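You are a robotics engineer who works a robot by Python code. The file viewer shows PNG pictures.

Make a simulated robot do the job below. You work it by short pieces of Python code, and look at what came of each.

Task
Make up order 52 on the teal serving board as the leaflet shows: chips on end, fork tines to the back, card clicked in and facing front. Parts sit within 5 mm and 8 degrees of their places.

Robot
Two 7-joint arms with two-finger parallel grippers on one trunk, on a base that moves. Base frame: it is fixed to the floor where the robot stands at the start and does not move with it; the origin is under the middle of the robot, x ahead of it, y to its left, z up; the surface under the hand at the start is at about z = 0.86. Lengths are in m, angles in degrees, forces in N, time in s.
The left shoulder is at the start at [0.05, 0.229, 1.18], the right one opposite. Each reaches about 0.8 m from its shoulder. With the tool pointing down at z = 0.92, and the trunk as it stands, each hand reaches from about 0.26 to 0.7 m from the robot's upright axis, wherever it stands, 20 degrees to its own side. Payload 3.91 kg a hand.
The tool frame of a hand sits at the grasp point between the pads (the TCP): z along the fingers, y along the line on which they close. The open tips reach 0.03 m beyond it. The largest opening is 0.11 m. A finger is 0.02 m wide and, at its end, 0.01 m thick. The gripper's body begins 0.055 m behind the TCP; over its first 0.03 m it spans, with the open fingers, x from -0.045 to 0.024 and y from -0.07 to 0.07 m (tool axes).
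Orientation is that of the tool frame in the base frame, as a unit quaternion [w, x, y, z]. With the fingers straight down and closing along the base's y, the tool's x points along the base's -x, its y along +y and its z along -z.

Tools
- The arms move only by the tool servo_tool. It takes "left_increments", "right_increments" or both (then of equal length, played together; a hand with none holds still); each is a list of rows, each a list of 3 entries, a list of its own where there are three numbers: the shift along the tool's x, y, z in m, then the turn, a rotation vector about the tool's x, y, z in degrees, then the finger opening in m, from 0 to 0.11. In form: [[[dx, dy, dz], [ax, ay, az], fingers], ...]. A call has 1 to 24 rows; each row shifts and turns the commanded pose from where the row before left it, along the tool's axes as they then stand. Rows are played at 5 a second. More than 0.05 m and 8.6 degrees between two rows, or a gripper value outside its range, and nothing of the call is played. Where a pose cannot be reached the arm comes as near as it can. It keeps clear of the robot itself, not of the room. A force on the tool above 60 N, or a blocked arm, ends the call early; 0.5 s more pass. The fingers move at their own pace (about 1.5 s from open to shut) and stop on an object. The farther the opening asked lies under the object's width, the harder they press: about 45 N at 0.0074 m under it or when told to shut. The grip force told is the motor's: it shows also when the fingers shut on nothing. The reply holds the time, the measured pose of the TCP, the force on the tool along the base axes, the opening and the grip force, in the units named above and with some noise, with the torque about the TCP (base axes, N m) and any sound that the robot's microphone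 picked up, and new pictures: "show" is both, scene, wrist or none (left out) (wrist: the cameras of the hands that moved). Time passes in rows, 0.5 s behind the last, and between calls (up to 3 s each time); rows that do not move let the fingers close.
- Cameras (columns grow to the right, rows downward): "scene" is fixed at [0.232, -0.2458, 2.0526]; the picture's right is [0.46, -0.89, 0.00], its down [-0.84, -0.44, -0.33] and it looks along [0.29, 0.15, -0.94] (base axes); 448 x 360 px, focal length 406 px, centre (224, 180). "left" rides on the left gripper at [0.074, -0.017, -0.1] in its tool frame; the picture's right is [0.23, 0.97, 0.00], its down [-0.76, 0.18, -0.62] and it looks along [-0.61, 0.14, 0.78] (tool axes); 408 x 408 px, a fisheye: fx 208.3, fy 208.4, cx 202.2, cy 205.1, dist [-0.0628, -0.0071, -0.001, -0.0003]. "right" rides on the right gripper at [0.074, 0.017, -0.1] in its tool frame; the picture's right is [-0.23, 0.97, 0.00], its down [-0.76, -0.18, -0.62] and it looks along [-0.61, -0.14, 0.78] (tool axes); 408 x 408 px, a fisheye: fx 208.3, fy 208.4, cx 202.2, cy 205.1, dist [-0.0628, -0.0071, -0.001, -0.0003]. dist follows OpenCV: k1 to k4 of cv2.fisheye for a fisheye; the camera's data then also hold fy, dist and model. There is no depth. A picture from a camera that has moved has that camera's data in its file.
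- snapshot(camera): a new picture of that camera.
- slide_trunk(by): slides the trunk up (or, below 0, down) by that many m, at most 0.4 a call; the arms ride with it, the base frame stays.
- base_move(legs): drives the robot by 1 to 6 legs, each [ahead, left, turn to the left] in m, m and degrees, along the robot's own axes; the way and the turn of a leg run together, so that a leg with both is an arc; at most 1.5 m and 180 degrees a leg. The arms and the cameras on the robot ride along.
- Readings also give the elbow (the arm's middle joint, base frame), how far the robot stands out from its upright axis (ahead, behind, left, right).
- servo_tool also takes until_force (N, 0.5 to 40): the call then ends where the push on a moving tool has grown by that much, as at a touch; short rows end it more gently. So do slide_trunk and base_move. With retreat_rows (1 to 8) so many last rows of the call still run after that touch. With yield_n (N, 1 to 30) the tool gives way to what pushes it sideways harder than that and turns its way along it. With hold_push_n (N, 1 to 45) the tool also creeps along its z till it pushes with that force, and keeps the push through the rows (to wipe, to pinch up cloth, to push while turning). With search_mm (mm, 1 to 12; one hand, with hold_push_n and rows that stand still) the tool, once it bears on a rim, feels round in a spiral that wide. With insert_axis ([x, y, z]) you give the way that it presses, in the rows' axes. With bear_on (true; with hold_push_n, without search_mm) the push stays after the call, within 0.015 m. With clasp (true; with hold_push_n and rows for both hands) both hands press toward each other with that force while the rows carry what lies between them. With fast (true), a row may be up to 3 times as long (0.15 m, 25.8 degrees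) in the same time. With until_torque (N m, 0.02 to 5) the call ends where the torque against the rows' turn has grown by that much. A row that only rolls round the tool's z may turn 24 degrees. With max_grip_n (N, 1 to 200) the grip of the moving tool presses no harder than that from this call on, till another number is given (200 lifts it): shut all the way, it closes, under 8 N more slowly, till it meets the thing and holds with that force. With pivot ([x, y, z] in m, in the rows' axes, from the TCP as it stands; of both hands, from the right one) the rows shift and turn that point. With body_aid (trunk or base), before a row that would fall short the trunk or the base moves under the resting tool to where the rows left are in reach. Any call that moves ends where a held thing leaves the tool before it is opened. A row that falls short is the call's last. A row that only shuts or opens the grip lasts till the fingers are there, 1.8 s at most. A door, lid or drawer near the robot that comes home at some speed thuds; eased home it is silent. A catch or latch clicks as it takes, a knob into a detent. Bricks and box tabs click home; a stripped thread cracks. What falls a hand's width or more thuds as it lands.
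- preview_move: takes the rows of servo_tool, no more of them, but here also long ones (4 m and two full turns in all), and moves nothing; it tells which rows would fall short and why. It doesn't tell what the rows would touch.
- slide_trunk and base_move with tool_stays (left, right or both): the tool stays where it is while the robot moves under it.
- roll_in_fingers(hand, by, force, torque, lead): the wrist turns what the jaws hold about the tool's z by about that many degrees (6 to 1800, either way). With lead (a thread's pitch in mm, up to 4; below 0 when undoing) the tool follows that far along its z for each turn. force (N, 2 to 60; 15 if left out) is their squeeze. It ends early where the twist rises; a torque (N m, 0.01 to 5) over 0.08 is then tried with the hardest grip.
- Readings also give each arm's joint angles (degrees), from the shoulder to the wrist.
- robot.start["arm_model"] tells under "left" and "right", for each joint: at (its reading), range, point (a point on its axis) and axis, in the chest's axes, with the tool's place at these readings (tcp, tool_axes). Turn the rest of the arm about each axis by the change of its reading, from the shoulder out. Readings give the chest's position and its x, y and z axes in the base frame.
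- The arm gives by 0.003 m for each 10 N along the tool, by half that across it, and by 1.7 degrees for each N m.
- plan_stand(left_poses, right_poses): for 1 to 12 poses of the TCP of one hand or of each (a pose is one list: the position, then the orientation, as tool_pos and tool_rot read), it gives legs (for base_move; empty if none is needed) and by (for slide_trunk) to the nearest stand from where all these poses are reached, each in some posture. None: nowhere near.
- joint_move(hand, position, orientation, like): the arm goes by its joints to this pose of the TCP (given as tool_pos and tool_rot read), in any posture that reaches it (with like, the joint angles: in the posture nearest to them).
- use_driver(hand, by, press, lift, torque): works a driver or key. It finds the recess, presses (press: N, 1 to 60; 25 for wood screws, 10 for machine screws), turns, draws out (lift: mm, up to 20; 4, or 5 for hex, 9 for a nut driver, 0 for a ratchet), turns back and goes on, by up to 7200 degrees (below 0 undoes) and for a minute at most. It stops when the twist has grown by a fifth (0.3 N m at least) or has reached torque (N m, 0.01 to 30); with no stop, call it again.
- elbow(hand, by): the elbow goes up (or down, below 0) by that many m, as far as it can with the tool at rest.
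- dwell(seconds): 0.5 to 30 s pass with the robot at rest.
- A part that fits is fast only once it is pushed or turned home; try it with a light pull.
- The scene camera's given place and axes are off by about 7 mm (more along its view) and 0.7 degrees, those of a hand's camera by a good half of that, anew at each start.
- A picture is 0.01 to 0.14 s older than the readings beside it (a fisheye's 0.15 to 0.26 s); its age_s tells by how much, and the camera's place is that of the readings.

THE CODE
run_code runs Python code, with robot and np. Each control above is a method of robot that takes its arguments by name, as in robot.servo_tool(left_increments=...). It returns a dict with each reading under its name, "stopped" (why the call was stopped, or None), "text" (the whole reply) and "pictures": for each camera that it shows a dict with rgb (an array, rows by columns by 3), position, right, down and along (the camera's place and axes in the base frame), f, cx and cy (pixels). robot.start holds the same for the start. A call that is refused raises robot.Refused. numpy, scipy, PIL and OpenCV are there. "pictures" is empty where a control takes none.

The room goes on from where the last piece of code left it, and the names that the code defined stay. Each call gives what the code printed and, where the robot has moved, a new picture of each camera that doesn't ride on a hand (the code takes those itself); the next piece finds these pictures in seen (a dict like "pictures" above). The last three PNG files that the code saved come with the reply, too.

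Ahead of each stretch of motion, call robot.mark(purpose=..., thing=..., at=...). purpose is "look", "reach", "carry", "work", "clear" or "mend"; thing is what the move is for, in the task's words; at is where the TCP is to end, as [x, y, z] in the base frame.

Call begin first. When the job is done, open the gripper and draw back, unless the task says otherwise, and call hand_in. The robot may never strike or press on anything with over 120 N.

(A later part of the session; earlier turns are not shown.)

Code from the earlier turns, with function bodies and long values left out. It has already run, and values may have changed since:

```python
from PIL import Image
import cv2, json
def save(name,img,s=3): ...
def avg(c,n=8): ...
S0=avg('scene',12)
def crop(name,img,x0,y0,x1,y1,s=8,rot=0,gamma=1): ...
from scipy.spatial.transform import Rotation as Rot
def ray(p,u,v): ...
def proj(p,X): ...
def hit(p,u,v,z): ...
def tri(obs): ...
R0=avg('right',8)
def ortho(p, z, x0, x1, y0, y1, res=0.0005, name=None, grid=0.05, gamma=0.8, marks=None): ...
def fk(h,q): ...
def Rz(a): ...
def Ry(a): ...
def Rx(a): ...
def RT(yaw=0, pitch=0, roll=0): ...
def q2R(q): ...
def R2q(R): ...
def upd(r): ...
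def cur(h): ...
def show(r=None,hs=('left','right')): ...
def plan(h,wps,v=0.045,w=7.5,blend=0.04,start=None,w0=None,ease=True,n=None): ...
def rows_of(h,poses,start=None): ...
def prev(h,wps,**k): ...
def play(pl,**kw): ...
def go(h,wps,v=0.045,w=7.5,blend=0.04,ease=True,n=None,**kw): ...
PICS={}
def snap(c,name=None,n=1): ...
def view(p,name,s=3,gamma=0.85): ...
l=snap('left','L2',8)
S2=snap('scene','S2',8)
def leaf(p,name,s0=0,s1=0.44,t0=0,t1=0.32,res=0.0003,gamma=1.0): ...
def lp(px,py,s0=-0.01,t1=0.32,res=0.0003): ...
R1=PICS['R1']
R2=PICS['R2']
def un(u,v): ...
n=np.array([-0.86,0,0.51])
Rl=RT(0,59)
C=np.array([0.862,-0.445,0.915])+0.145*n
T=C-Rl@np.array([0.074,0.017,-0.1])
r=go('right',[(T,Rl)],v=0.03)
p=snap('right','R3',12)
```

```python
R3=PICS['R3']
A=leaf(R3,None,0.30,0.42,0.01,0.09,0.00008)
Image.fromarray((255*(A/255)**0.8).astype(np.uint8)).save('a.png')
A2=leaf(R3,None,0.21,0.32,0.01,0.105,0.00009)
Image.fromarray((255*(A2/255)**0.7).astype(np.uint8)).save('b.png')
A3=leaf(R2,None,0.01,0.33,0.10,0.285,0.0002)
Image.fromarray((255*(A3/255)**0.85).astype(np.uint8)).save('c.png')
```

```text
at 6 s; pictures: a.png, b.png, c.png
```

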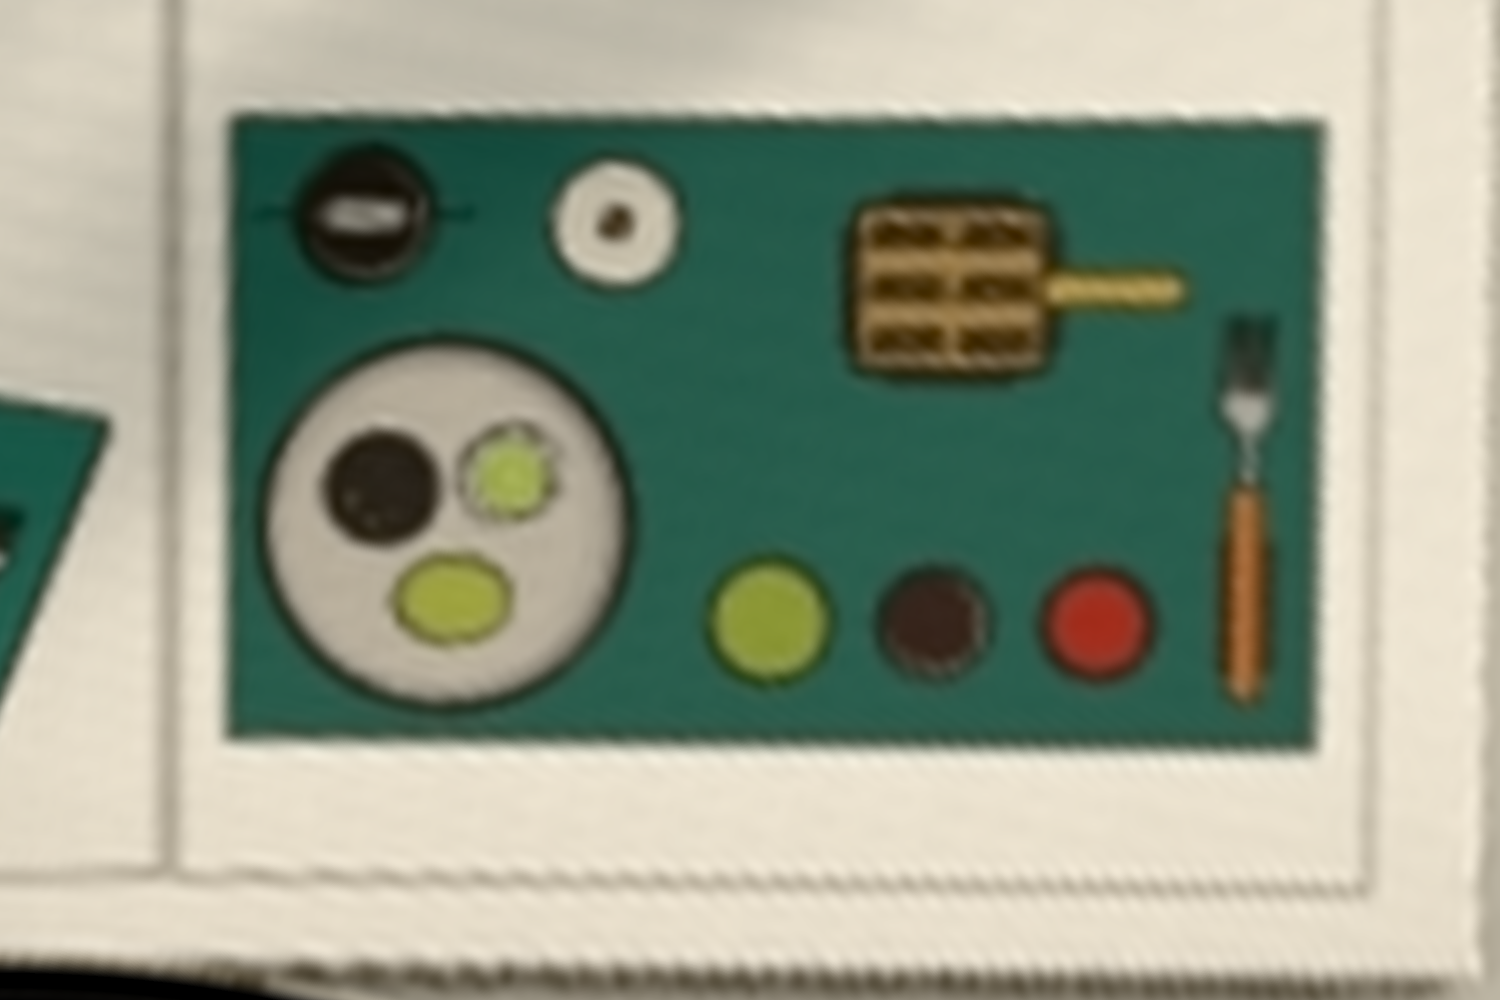

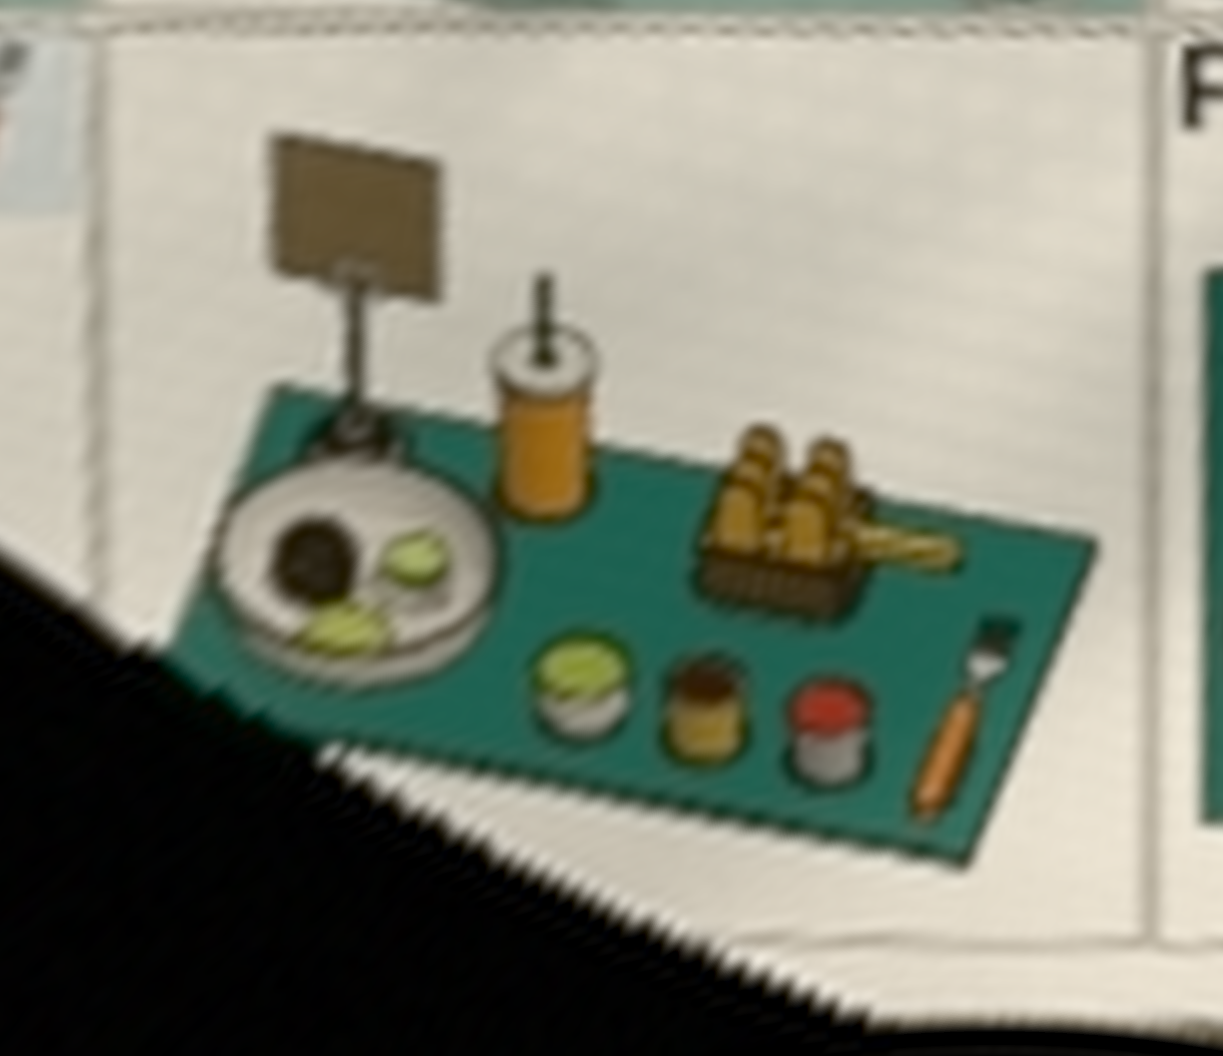

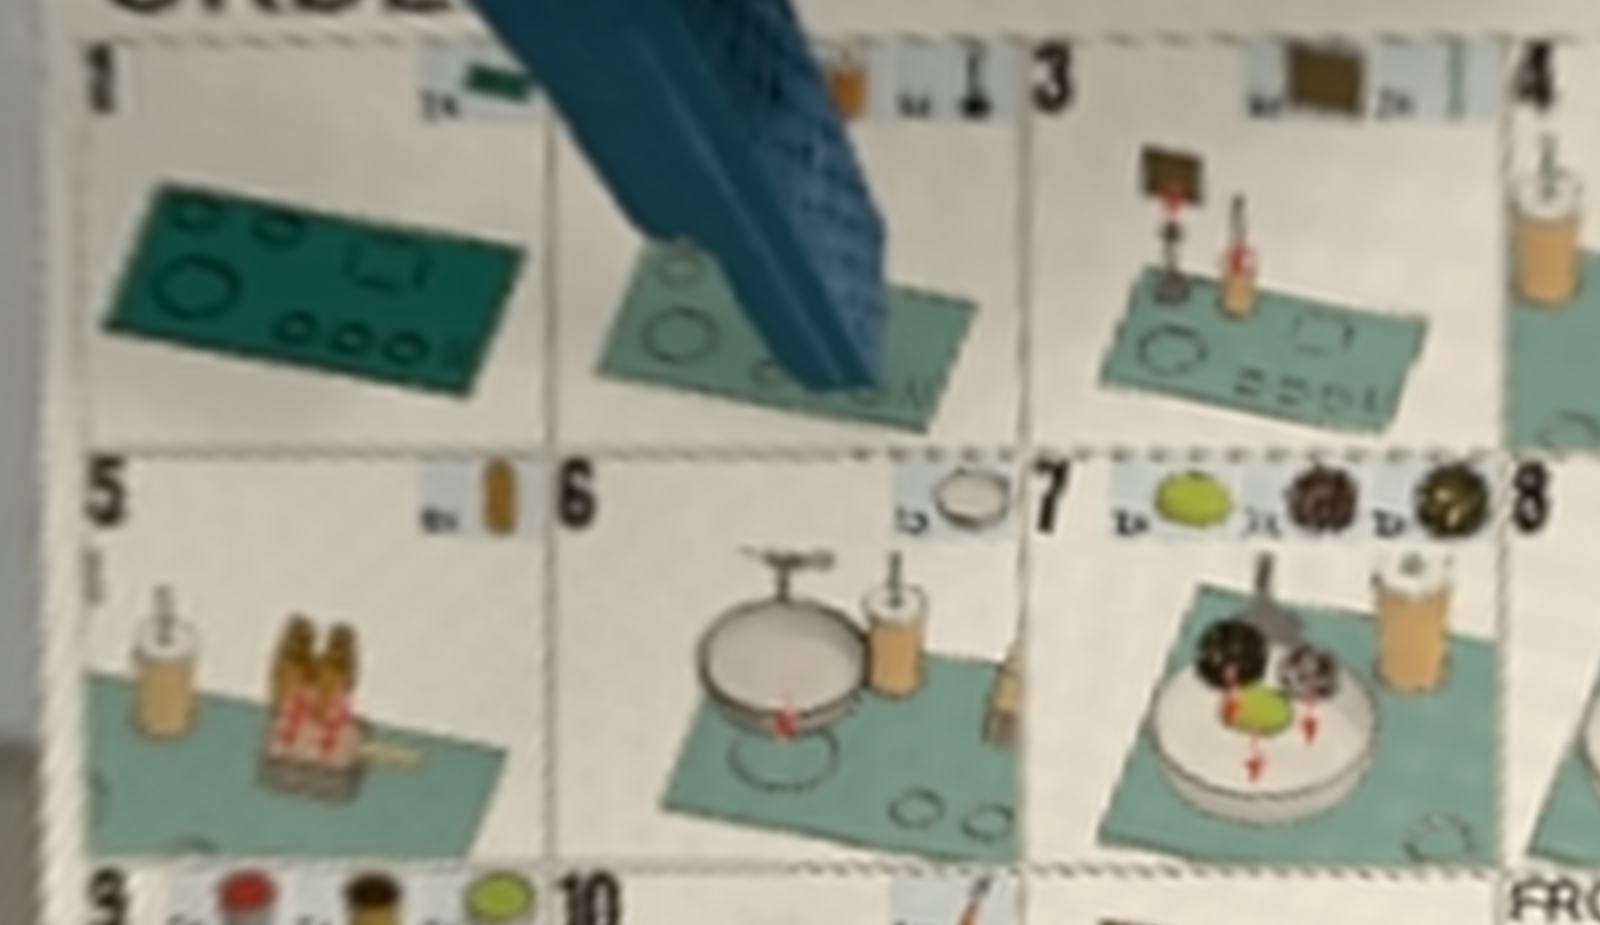

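```python
PICS['R0']['tcp']=(np.array(robot.start['right_tool_pos']),q2R(robot.start['right_tool_rot']))
PICS['L0']['tcp']=(np.array(robot.start['left_tool_pos']),q2R(robot.start['left_tool_rot']))
def camR(p): return np.array([p['right'],p['down'],p['along']],float).T
for k,p in PICS.items():
    if p['cam']!='scene':
        t,R=p['tcp']; print(k,R.T@(p['position']-t),(R.T@camR(p)).T.round(4).ravel())
def zoom(p,name,u0,v0,u1,v1,s=10,gamma=0.7,pts=None,step=10,lines=None,ret=False):
    a=np.clip(np.asarray(p['rgb'],np.float32),0,255)
    M=np.array([[s,0,-u0*s],[0,s,-v0*s]],float)
    a=cv2.warpAffine(a,M,(int((u1-u0)*s),int((v1-v0)*s)),flags=cv2.INTER_CUBIC)
    a=np.ascontiguousarray((255*(np.clip(a,0,255)/255)**gamma).astype(np.uint8))
    if step:
        for u in range(int(np.ceil(u0/step))*step,int(u1),step):
            c=int((u-u0)*s); cv2.line(a,(c,0),(c,8),(255,255,0),1); cv2.putText(a,str(u),(c+2,18),0,0.4,(255,255,0),1)
        for v in range(int(np.ceil(v0/step))*step,int(v1),step):
            c=int((v-v0)*s); cv2.line(a,(0,c),(8,c),(255,255,0),1); cv2.putText(a,str(v),(10,c+4),0,0.4,(255,255,0),1)
    if pts is not None:
        for q in np.reshape(pts,(-1,2)): cv2.drawMarker(a,(int(round((q[0]-u0)*s)),int(round((q[1]-v0)*s))),(255,0,255),cv2.MARKER_CROSS,9,1)
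    if lines is not None:
        for ln in lines:
            q=np.round((np.array(ln)-[u0,v0])*s*16).astype(np.int32); cv2.polylines(a,[q],False,(255,0,255),1,cv2.LINE_AA,4)
    if name: Image.fromarray(a).save(name)
    if ret: return a
def fing(p,w):
    t,R=p['tcp']; out=[]
    for sg in (-1,1):
        P=[[x,sg*y,0.03] for x,y in[(-.01,w/2),(.01,w/2),(.01,w/2+.01),(-.01,w/2+.01),(-.01,w/2)]]
        out.append(proj(p,t+np.array(P)@R.T))
        for x in(-.01,.01): out.append(proj(p,t+np.array([[x,sg*w/2,z] for z in np.linspace(-.05,.03,9)])@R.T))
    return out
zoom(R3,'a.png',70,130,340,270,5.5,0.5,lines=fing(R3,0.11))
zoom(PICS['L2'],'b.png',70,120,340,270,5.5,0.5,lines=fing(PICS['L2'],0.11))
```

```text
L0 [ 0.0746 -0.0184 -0.0994] [ 0.2287  0.9735  0.0017 -0.7605  0.1797 -0.6241 -0.6079  0.1414  0.7813]
R0 [ 0.0725  0.0161 -0.1006] [-0.2268  0.974  -0.0019 -0.7615 -0.1785 -0.6231 -0.6072 -0.1398  0.7822]
R1 [ 0.0732  0.0174 -0.098 ] [-0.2274  0.9738  0.003  -0.7628 -0.1762 -0.6223 -0.6054 -0.1437  0.7828]
R2 [ 0.0721  0.0175 -0.0985] [-0.2283  0.9736  0.0002 -0.7609 -0.1783 -0.6239 -0.6074 -0.1426  0.7815]
L2 [ 0.0734 -0.015  -0.0994] [ 0.2288  0.9735  0.0026 -0.7603  0.1803 -0.6241 -0.608   0.1408  0.7813]
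R3 [ 0.0742  0.0159 -0.0986] [-0.2268  0.9739 -0.0009 -0.7606 -0.1777 -0.6243 -0.6081 -0.141   0.7812]
at 6 s; pictures: a.png, b.png
```

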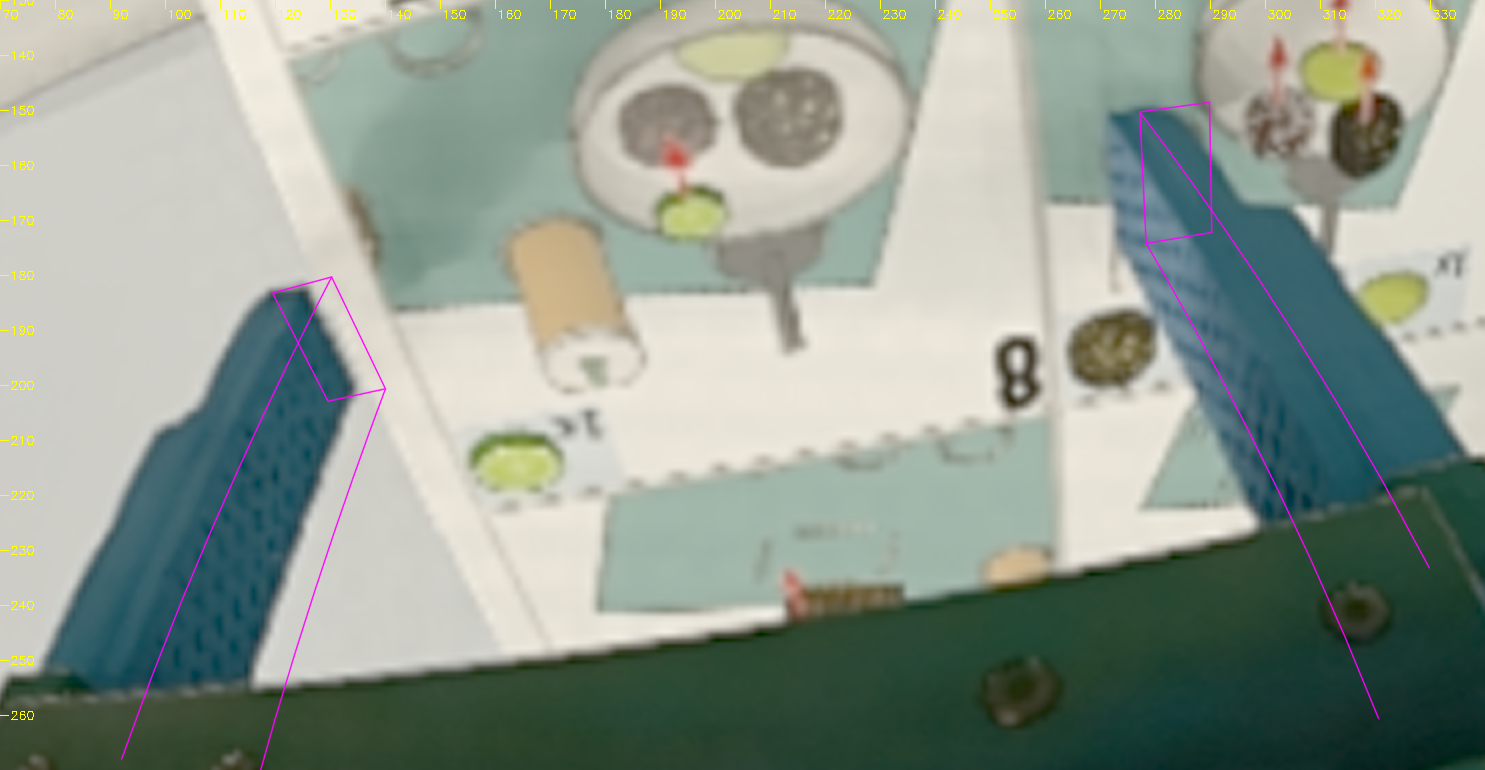

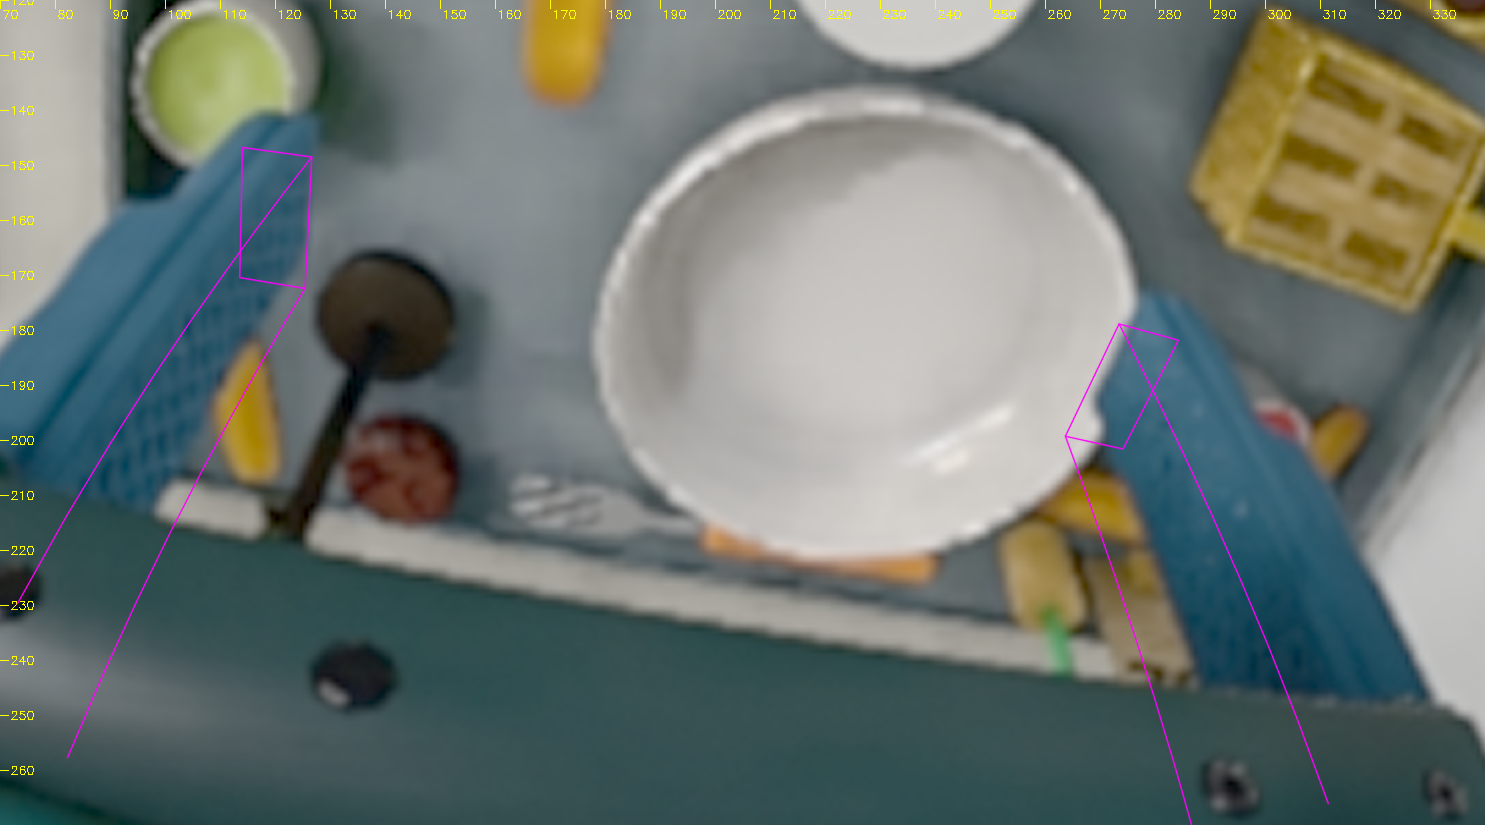

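```python
for i in range(4):
    r=robot.dwell(seconds=0.5); upd(r)
    out=[r['time_s'],r['chest position'],r['robot x, y, heading']]
    print(out)
    for h in('left','right'):
        p=robot.snapshot(camera=h)['pictures'][h]; t,R=cur(h)
        f=fk(h,r[h+'_joint angles']); ca=np.array(r['chest axes']).T
        print('  ',h,t,'cam',p['position'],'rel',R.T@(p['position']-t),'fk',np.array(r['chest position'])+ca@f[0], r[h+'_tool_rot'],p['along'])
print(r['text'])
```

```text
[6.1, [0.1325, -0.031, 1.1783], [0.1324, -0.0276, -0.1]]
   left [0.5435 0.1809 1.1332] cam [0.4711 0.1638 1.2336] rel [ 0.0724 -0.017  -0.1004] fk [0.5442 0.1812 1.1319] [0.0, -0.001, 1.0, 0.0] [ 0.607   0.1421 -0.7819]
   right [ 0.8601 -0.4612  1.0033] cam [ 0.7374 -0.4446  0.9904] rel [ 0.0741  0.016  -0.0987] fk [ 0.8613 -0.462   1.002 ] [0.493, 0.002, 0.87, -0.002] [ 0.982  -0.1458  0.1194]
[6.6, [0.1325, -0.031, 1.1783], [0.1324, -0.0276, -0.1]]
   left [0.5435 0.1808 1.1332] cam [0.4711 0.1638 1.2336] rel [ 0.0724 -0.0169 -0.1004] fk [0.5442 0.1812 1.1319] [0.0, -0.001, 1.0, 0.0] [ 0.6071  0.142  -0.7819]
   right [ 0.8601 -0.4612  1.0034] cam [ 0.7374 -0.4446  0.9905] rel [ 0.0741  0.016  -0.0987] fk [ 0.8612 -0.4621  1.0017] [0.493, 0.002, 0.87, -0.002] [ 0.982  -0.1459  0.1195]
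[7.1, [0.1325, -0.031, 1.1783], [0.1324, -0.0276, -0.1]]
   left [0.5435 0.1808 1.1332] cam [0.4711 0.1638 1.2336] rel [ 0.0724 -0.0169 -0.1004] fk [0.5442 0.1812 1.1319] [0.0, -0.001, 1.0, 0.0] [ 0.607   0.142  -0.7819]
   right [ 0.8601 -0.4613  1.0034] cam [ 0.7374 -0.4447  0.9906] rel [ 0.0741  0.016  -0.0988] fk [ 0.8612 -0.4621  1.0017] [0.493, 0.002, 0.87, -0.002] [ 0.982  -0.146   0.1195]
[7.6, [0.1325, -0.031, 1.1783], [0.1324, -0.0276, -0.1]]
   left [0.5435 0.1808 1.1332] cam [0.4711 0.1638 1.2336] rel [ 0.0724 -0.0169 -0.1004] fk [0.5442 0.1812 1.1319] [0.0, -0.001, 1.0, 0.0] [ 0.6071  0.142  -0.7819]
   right [ 0.8601 -0.4613  1.0034] cam [ 0.7373 -0.4447  0.9905] rel [ 0.0742  0.0159 -0.0988] fk [ 0.8612 -0.4621  1.0017] [0.493, 0.002, 0.87, -0.002] [ 0.982  -0.1461  0.1194]
time_s: 7.6
left_tool_pos: [0.5435, 0.1808, 1.1332]
left_tool_rot: [0.0, -0.001, 1.0, 0.0]
left_wrist_force: [-0.4, -0.5, -0.1]
left_mean force: [-0.1, -0.26, 0.02]
left_ft_torque: [0.0, -0.02, 0.01]
left_width: 0.1102
left_gripper_force: 0.1
left_joint angles: [93.3, 48.0, -66.8, 108.3, 100.9, -113.5, 63.2]
left_elbow: [0.4025, 0.4162, 1.1991]
right_tool_pos: [0.8601, -0.4613, 1.0034]
right_tool_rot: [0.493, 0.002, 0.87, -0.002]
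right_wrist_force: [0.4, 0.9, -0.1]
right_mean force: [-0.04, 0.16, -0.29]
right_ft_torque: [0.01, 0.0, 0.0]
right_width: 0.1101
right_gripper_force: 0.1
right_joint angles: [87.1, 47.8, -101.9, 55.1, -101.8, 19.5, -159.0]
right_elbow: [0.4059, -0.4771, 1.1641]
trunk travel left (down, up): [-0.4, 0.103]
robot x, y, heading: [0.1324, -0.0276, -0.1]
stands out: [0.76, 0.295, 0.517, 0.509]
chest position: [0.1325, -0.031, 1.1783]
chest axes: [[1.0, 0.0001, 0.0], [-0.0001, 1.0, 0.0], [0.0, 0.0, 1.0]]
at 8 s; pictures: scene
```

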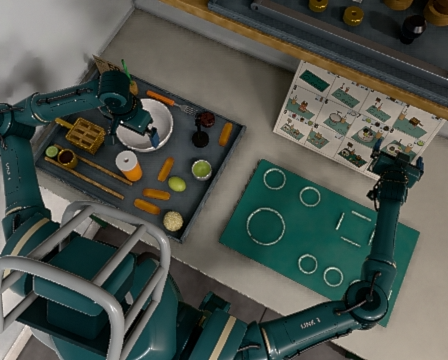

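```python
L3=snap('left','L3',8)
zoom(R3,'a.png',60,140,360,300,5,0.4,step=10)
zoom(L3,'b.png',50,130,350,290,5,0.4,step=10)
zoom(R0,'c.png',50,140,350,300,5,0.4,step=10)
```

```text
at 8 s; pictures: a.png, b.png, c.png
```

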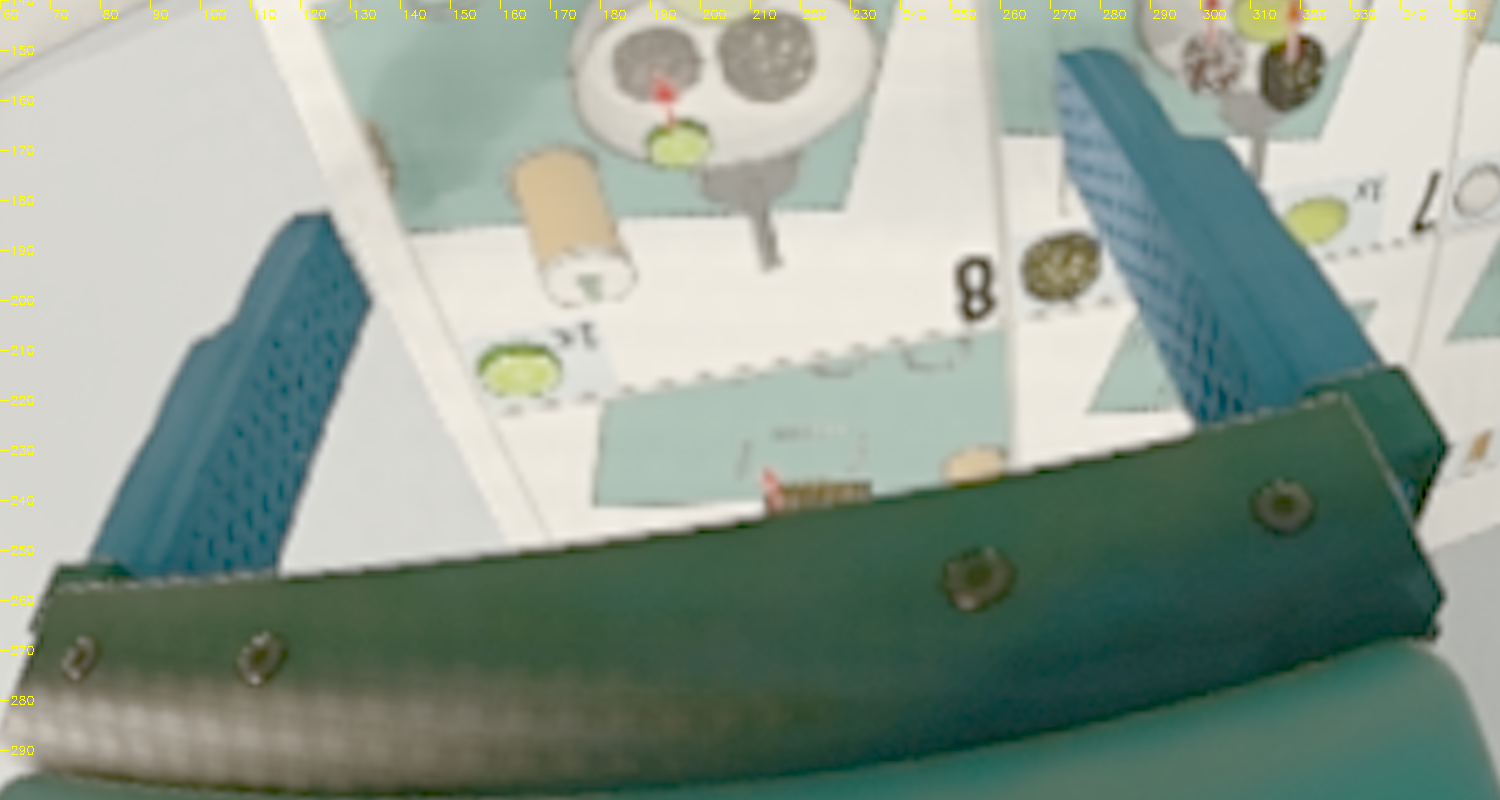

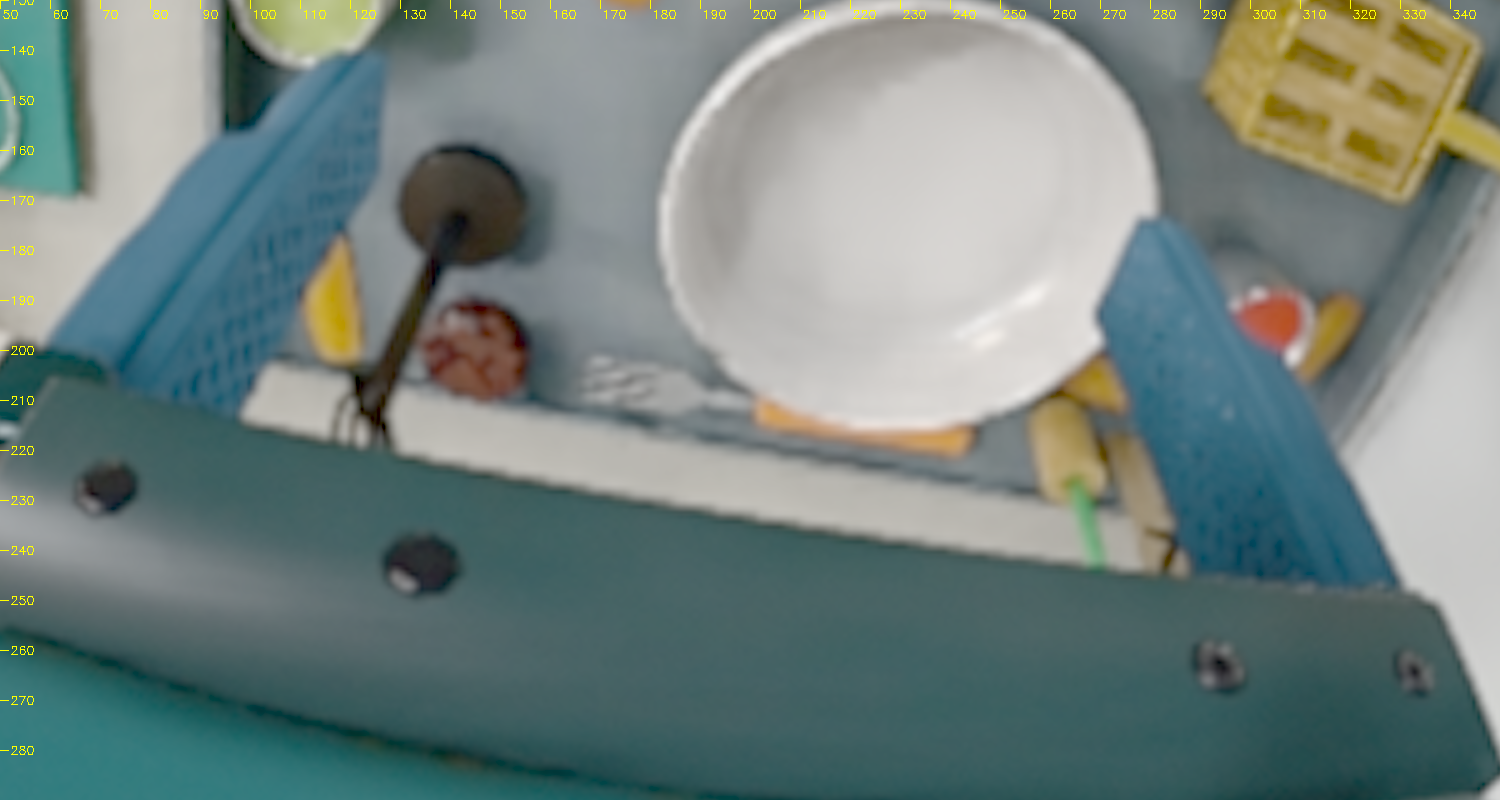

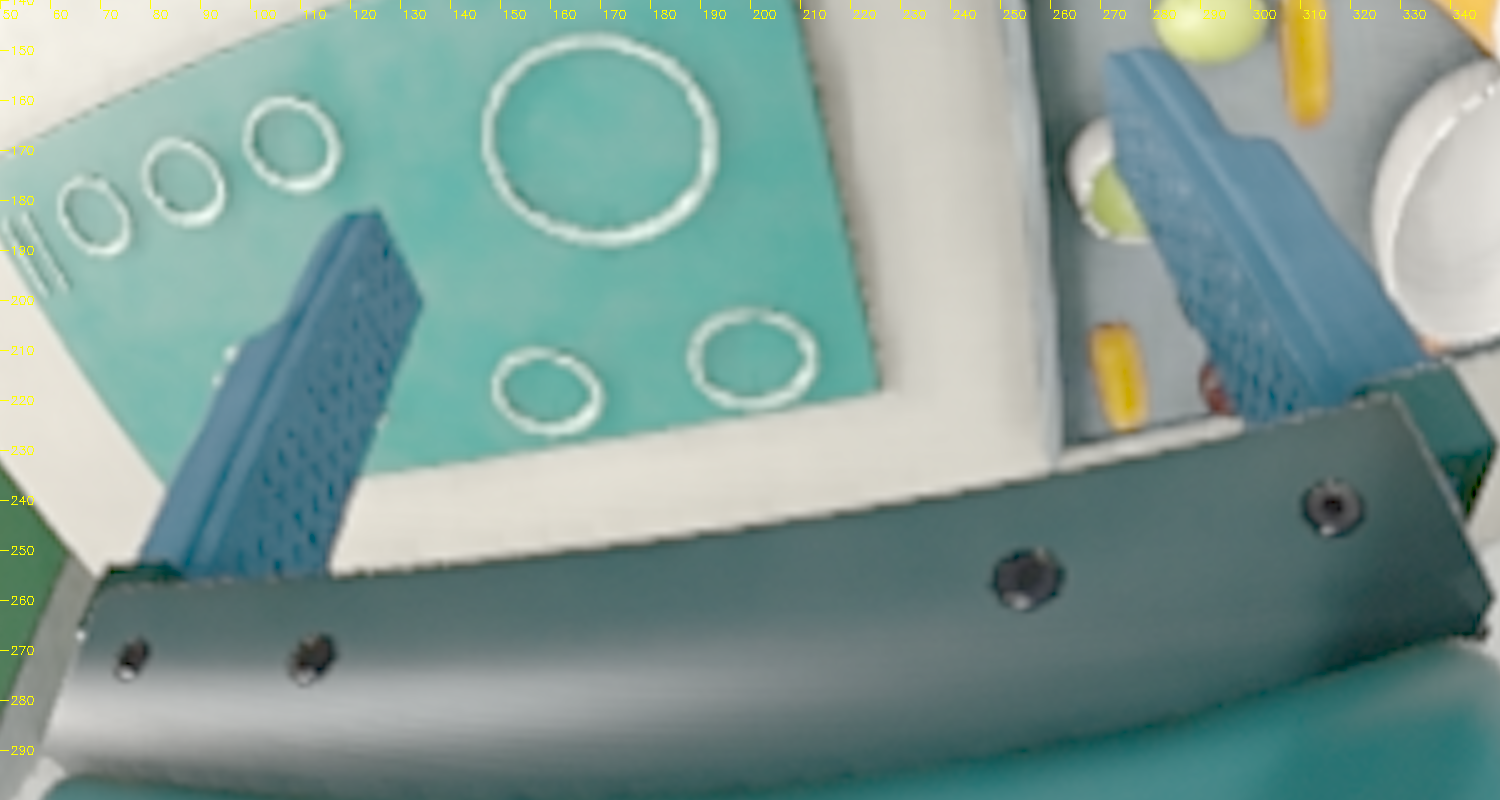

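```python
from scipy.optimize import least_squares
from scipy.ndimage import map_coordinates, gaussian_filter, label
NOM={'right':(np.array([0.074,0.017,-0.1]),np.array([[-0.2277,0.9737,0],[-0.7611,-0.178,-0.6237],[-0.6073,-0.142,0.7817]]).T),
     'left':(np.array([0.074,-0.017,-0.1]),np.array([[0.2277,0.9737,0],[-0.7611,0.178,-0.6237],[-0.6073,0.142,0.7817]]).T)}
for h in NOM: NOM[h]=(NOM[h][0],Rot.from_matrix(NOM[h][1]).as_matrix())
CAL={'left':np.zeros(6),'right':np.zeros(6),'scene':np.zeros(6)}
def tcp_est(p):
    t,R=p['tcp']; o,C=NOM[p['cam']]
    R2_=Rot.from_matrix(camR(p)@C.T); Rm=Rot.concatenate([R2_,Rot.from_matrix(R)]).mean(weights=[0.6,0.4]).as_matrix()
    return 0.5*(t+np.array(p['position'])-Rm@o),Rm
def mk(p,pos,C):
    q=dict(p); q['position']=pos; q['right'],q['down'],q['along']=C[:,0],C[:,1],C[:,2]; return q
def toolcam(p,cal=None):
    c=(cal or CAL)[p['cam']]; o,C=NOM[p['cam']]
    return mk(p,o+c[:3],Rot.from_rotvec(c[3:]).as_matrix()@C)
def fix(p,cal=None,d=None):
    """picture with calibrated pose"""
    if p.get('fixed'): p=p['orig']
    c=(cal or CAL)[p['cam']]
    if p['cam']=='scene':
        q=mk(p,np.array(p['position'])+c[:3],Rot.from_rotvec(c[3:]).as_matrix()@Rot.from_matrix(camR(p)).as_matrix())
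    else:
        if 'est' not in p: p['est']=tcp_est(p)
        t,R=p['est']
        if d is None: d=p.get('d')
        if d is not None: t=t+d[:3]; R=Rot.from_rotvec(d[3:]).as_matrix()@R
        tc=toolcam(p,cal); q=mk(p,t+R@tc['position'],R@camR(tc)); q['T']=(t,R)
    q['fixed']=True; q['orig']=p; return q
def rays(p,uv):
    uv=np.asarray(uv,float).reshape(-1,2)
    if p.get('model')=='fisheye':
        x=(uv[:,0]-p['cx'])/p['f']; y=(uv[:,1]-p['cy'])/p['fy']; td=np.hypot(x,y); t=td.copy(); k=p['dist']
        for i in range(6):
            t-=(t*(1+k[0]*t**2+k[1]*t**4+k[2]*t**6+k[3]*t**8)-td)/(1+3*k[0]*t**2+5*k[1]*t**4+7*k[2]*t**6+9*k[3]*t**8)
        s=np.sin(t)/np.maximum(td,1e-9); d=np.c_[x*s,y*s,np.cos(t)]
    else:
        d=np.c_[(uv[:,0]-p['cx'])/p['f'],(uv[:,1]-p['cy'])/p['f'],np.ones(len(uv))]; d/=np.linalg.norm(d,axis=1)[:,None]
    return d@camR(p).T
def hits(p,uv,z):
    d=rays(p,uv); o=np.array(p['position']); return o+d*((z-o[2])/d[:,2])[:,None]
def samp(img,uv): return map_coordinates(img,[uv[...,1],uv[...,0]],order=3,mode='nearest')
def ring_pts(p,c,r,z,span=0.012,n=36,minc=30):
    img=np.asarray(p['rgb'],float)[...,0]; c=np.array(c[:2],float)
    for it,sp in enumerate([span,0.006,0.005]):
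        an=np.linspace(0,2*np.pi,n,endpoint=False); rr=np.linspace(r-sp,r+sp,61)
        X=np.stack([c[0]+np.cos(an)[:,None]*rr,c[1]+np.sin(an)[:,None]*rr,np.full((n,61),z)],-1); uv=proj(p,X); I=samp(img,uv)
        G=samp(np.asarray(p['rgb'],float)[...,1]-np.asarray(p['rgb'],float)[...,2],uv)
        P=[];U=[]
        for i in range(n):
            j=I[i].argmax(); lo=max(I[i,:j+1].min(),I[i,j:].min())
            if I[i,j]-lo<minc or G[i].min()<-4 or uv[i].min()<2 or uv[i,:,0].max()>img.shape[1]-3 or uv[i,:,1].max()>img.shape[0]-3: continue
            w_=np.clip(I[i]-(lo+0.4*(I[i,j]-lo)),0,None); lab,_=label(w_>0); w_=w_*(lab==lab[j]); rho=(w_*rr).sum()/w_.sum()
            P.append([c[0]+np.cos(an[i])*rho,c[1]+np.sin(an[i])*rho,z])
        P=np.array(P)
        if len(P)<10: return None
        s=least_squares(lambda x:np.hypot(*(P[:,:2]-x[:2]).T)-x[2],[*c,r],loss='soft_l1',f_scale=0.001); c=s.x[:2]; r=s.x[2]
    ok=np.abs(s.fun)<0.002
    return proj(p,P[ok]),c,r,np.std(s.fun[ok])
RINGS={'stand':(0.68,-0.188,0.033),'cup':(0.678,-0.309,0.030),'bowl':(0.531,-0.229,0.056),'p1':(0.487,-0.386,0.026),'p2':(0.487,-0.465,0.026),'p3':(0.488,-0.545,0.026)}
ROBS=[]
for k,off,names in [('S0',(0,0),list(RINGS)),('S1',(0,0),['stand','bowl','p1']),('S3',(0,0),['stand','cup','bowl','p1','p2']),('R0',(0.015,0.003),list(RINGS)),('L0',(0.007,-0.006),['stand','cup','bowl']),('L3',(0.007,-0.006),['stand','cup','bowl']),('R1',(0.015,0.003),['cup','stand'])]:
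    for nm in names:
        x,y,r_=RINGS[nm]; o=ring_pts(fix(PICS[k]),(x+off[0],y+off[1]),r_,0.86)
        if o: ROBS.append((k,nm,o[0])); print(k,nm,len(o[0]),o[1],round(o[2],4),round(o[3],4))
```

```text
S0 stand 36 [ 0.6793 -0.1885] 0.0322 0.0003
S0 cup 36 [ 0.6775 -0.3096] 0.0291 0.0003
S0 bowl 29 [ 0.531  -0.2294] 0.0545 0.0005
S0 p1 36 [ 0.4866 -0.3864] 0.0253 0.0003
S0 p2 36 [ 0.4872 -0.4657] 0.0252 0.0003
S0 p3 36 [ 0.4878 -0.5451] 0.0255 0.0003
S1 stand 35 [ 0.6794 -0.1886] 0.0322 0.0005
S1 bowl 36 [ 0.5309 -0.2293] 0.0546 0.0004
S1 p1 36 [ 0.4866 -0.3864] 0.0253 0.0003
S3 stand 36 [ 0.6792 -0.1885] 0.0322 0.0004
S3 cup 36 [ 0.6775 -0.3095] 0.0291 0.0003
S3 bowl 36 [ 0.5307 -0.2293] 0.0545 0.0005
S3 p1 36 [ 0.4867 -0.3863] 0.0254 0.0004
S3 p2 36 [ 0.4872 -0.4657] 0.0252 0.0003
R0 stand 34 [ 0.6973 -0.1834] 0.0329 0.0004
R0 cup 35 [ 0.6941 -0.3074] 0.0299 0.0005
R0 bowl 36 [ 0.5452 -0.2249] 0.0555 0.0004
R0 p1 36 [ 0.4991 -0.3851] 0.0258 0.0004
R0 p2 34 [ 0.4993 -0.4653] 0.0257 0.0006
R0 p3 32 [ 0.4994 -0.5464] 0.0262 0.0006
L0 stand 11 [ 0.6889 -0.1921] 0.0329 0.0003
L0 cup 14 [ 0.6859 -0.316 ] 0.0295 0.0003
L0 bowl 25 [ 0.5369 -0.2348] 0.0559 0.0005
L3 stand 28 [ 0.6868 -0.1926] 0.0329 0.0003
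L3 cup 14 [ 0.6838 -0.3175] 0.0301 0.0003
L3 bowl 21 [ 0.5335 -0.2355] 0.0563 0.0006
R1 cup 29 [ 0.695  -0.2984] 0.0308 0.0002
at 8 s; pictures: none, as the robot has not moved
```

```python
from skimage import measure if False else None
```

```text
Traceback (most recent call last):
  File "code16", line 2
    from skimage import measure if False else None
                                ^^
SyntaxError: invalid syntax
at 8 s; pictures: none, as the robot has not moved
```

```python
def outline(p,X,kind,rad=0.05,thr=None,up=6):
    u,v=proj(p,X); k=int(rad/np.linalg.norm(X-p['position'])*p['f']*1.15)+4
    u0,v0=int(u)-k,int(v)-k
    M=np.array([[up,0,-u0*up],[0,up,-v0*up]],float)
    a=cv2.warpAffine(np.asarray(p['rgb'],np.float32),M,(2*k*up,2*k*up),flags=cv2.INTER_CUBIC)
    f={'or':a[...,0]-a[...,2],'gr':a[...,1]-a[...,2],'wh':a[...,2],'red':a[...,0]-a[...,1],'R':a[...,0],'dark':120-a[...,2]}[kind]
    cu,cv_=int((u-u0)*up),int((v-v0)*up)
    if thr is None:
        fg=np.median(f[cv_-up*2:cv_+up*2,cu-up*2:cu+up*2]); bg=np.percentile(f,35); thr=bg+0.42*(fg-bg)
    lab,_=label(f>thr); m=(lab==lab[cv_,cu]).astype(np.uint8)
    cs,_=cv2.findContours(m,cv2.RETR_EXTERNAL,cv2.CHAIN_APPROX_NONE); c=max(cs,key=len)[:,0,:].astype(float)
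    return c/up+[u0,v0]
def centre(p,c):
    d=rays(p,c); m=d.mean(0); m/=np.linalg.norm(m); e1=np.cross(m,[1,0,0.3]); e1/=np.linalg.norm(e1); e2=np.cross(m,e1)
    xy=np.c_[d@e1/(d@m),d@e2/(d@m)].astype(np.float32)*1000; M=cv2.moments(xy); w=m+e1*M['m10']/M['m00']/1000+e2*M['m01']/M['m00']/1000
    return proj(p,p['position']+w)
BL_={'cA':((0.417,0.117),'or'),'cB':((0.466,0.112),'or'),'cC':((0.55,0.127),'or'),'cD':((0.745,0.02),'or'),'egg':((0.522,0.074),'gr'),'rice':((0.414,0.024),'R')}
offs={'S1':(0,0),'S3':(0,0),'R0':(0.017,0.012),'L0':(0.005,0.008),'L3':(0.002,0.005)}
use={'S1':list(BL_),'R0':list(BL_),'L0':['cA','cB','cC','rice'],'L3':['cA','cB','cC','egg','rice']}
POBS=[]; ims=[]
for k in use:
    p=fix(PICS[k]); ls=[]
    for nm in use[k]:
        (x,y),kind=BL_[nm]; c=outline(p,np.array([x+offs[k][0],y+offs[k][1],0.86]),kind); uv=centre(p,c); POBS.append((k,nm,uv)); ls.append(c)
    al=np.vstack(ls); lo=al.min(0)-6; hi=al.max(0)+6; s=700/max(hi-lo)
    im=zoom(p,None,lo[0],lo[1],lo[0]+700/s,lo[1]+700/s,s,lines=ls,ret=True); ims.append(cv2.resize(im,(700,700)))
Image.fromarray(np.vstack([np.hstack(ims[:2]),np.hstack(ims[2:])])).save('a.png')
```

```text
at 8 s; pictures: a.png
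```

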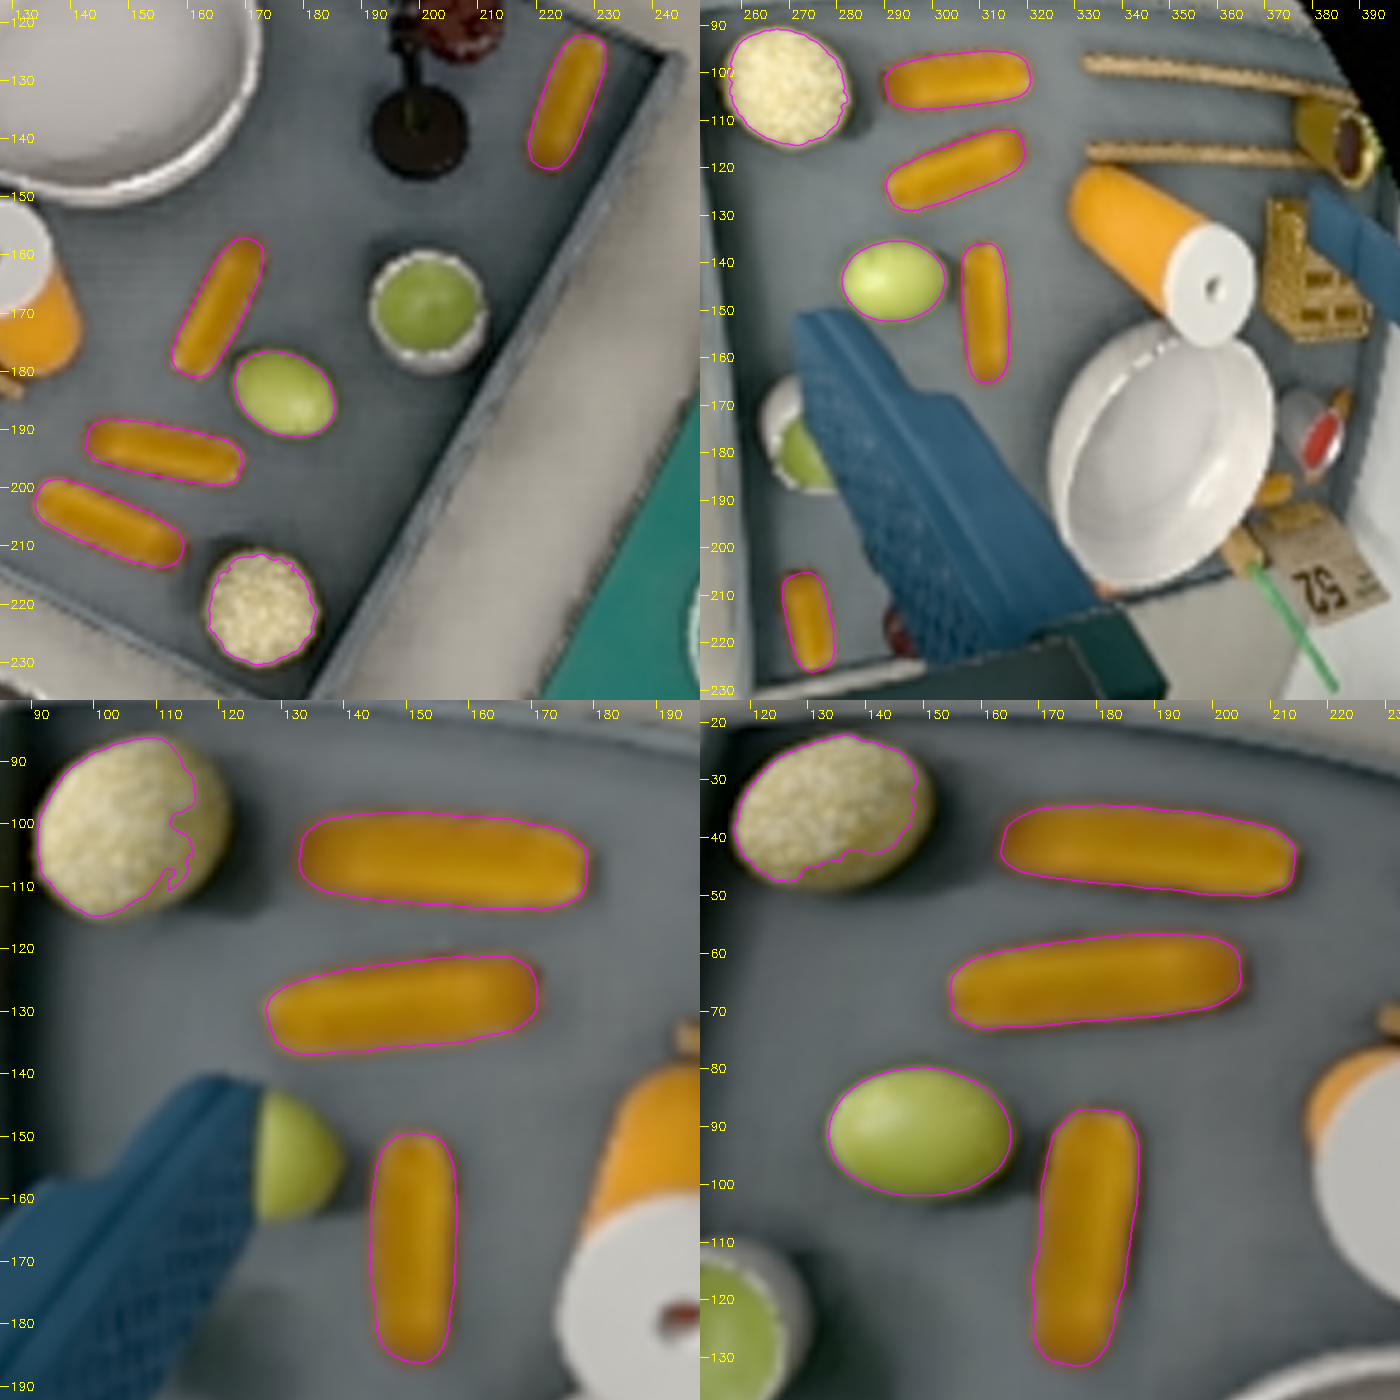

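```python
POBS=[o for o in POBS if o[1]!='rice']
def seedX(p,u,v,z): return hit(p,u,v,z)
for k,(u,v),thr in [('S1',(123,163),140),('R0',(355,140),150),('L0',(186,180),130),('L3',(230,100),130)]:
    p=fix(PICS[k]); c=outline(p,hit(p,u,v,0.96),'wh',0.07,thr); print(k,c.min(0),c.max(0))
    if k in('S1',): POBS.append((k,'lid',centre(p,c)))
ims=[zoom(PICS[k],None,u-35,v-35,u+35,v+35,10,ret=True,step=5) for k,(u,v) in [('S1',(126,165)),('R0',(355,140)),('L0',(196,178)),('L3',(240,102))]]
Image.fromarray(np.vstack([np.hstack(ims[:2]),np.hstack(ims[2:])])).save('a.png')
```

```text
S1 [115.5 150.5] [136.3333 170.3333]
R0 [339.6667 132.    ] [371.5    177.8333]
L0 [163.1667 160.    ] [215.     208.1667]
L3 [218.3333  77.8333] [265.1667 121.    ]
at 8 s; pictures: a.png
```

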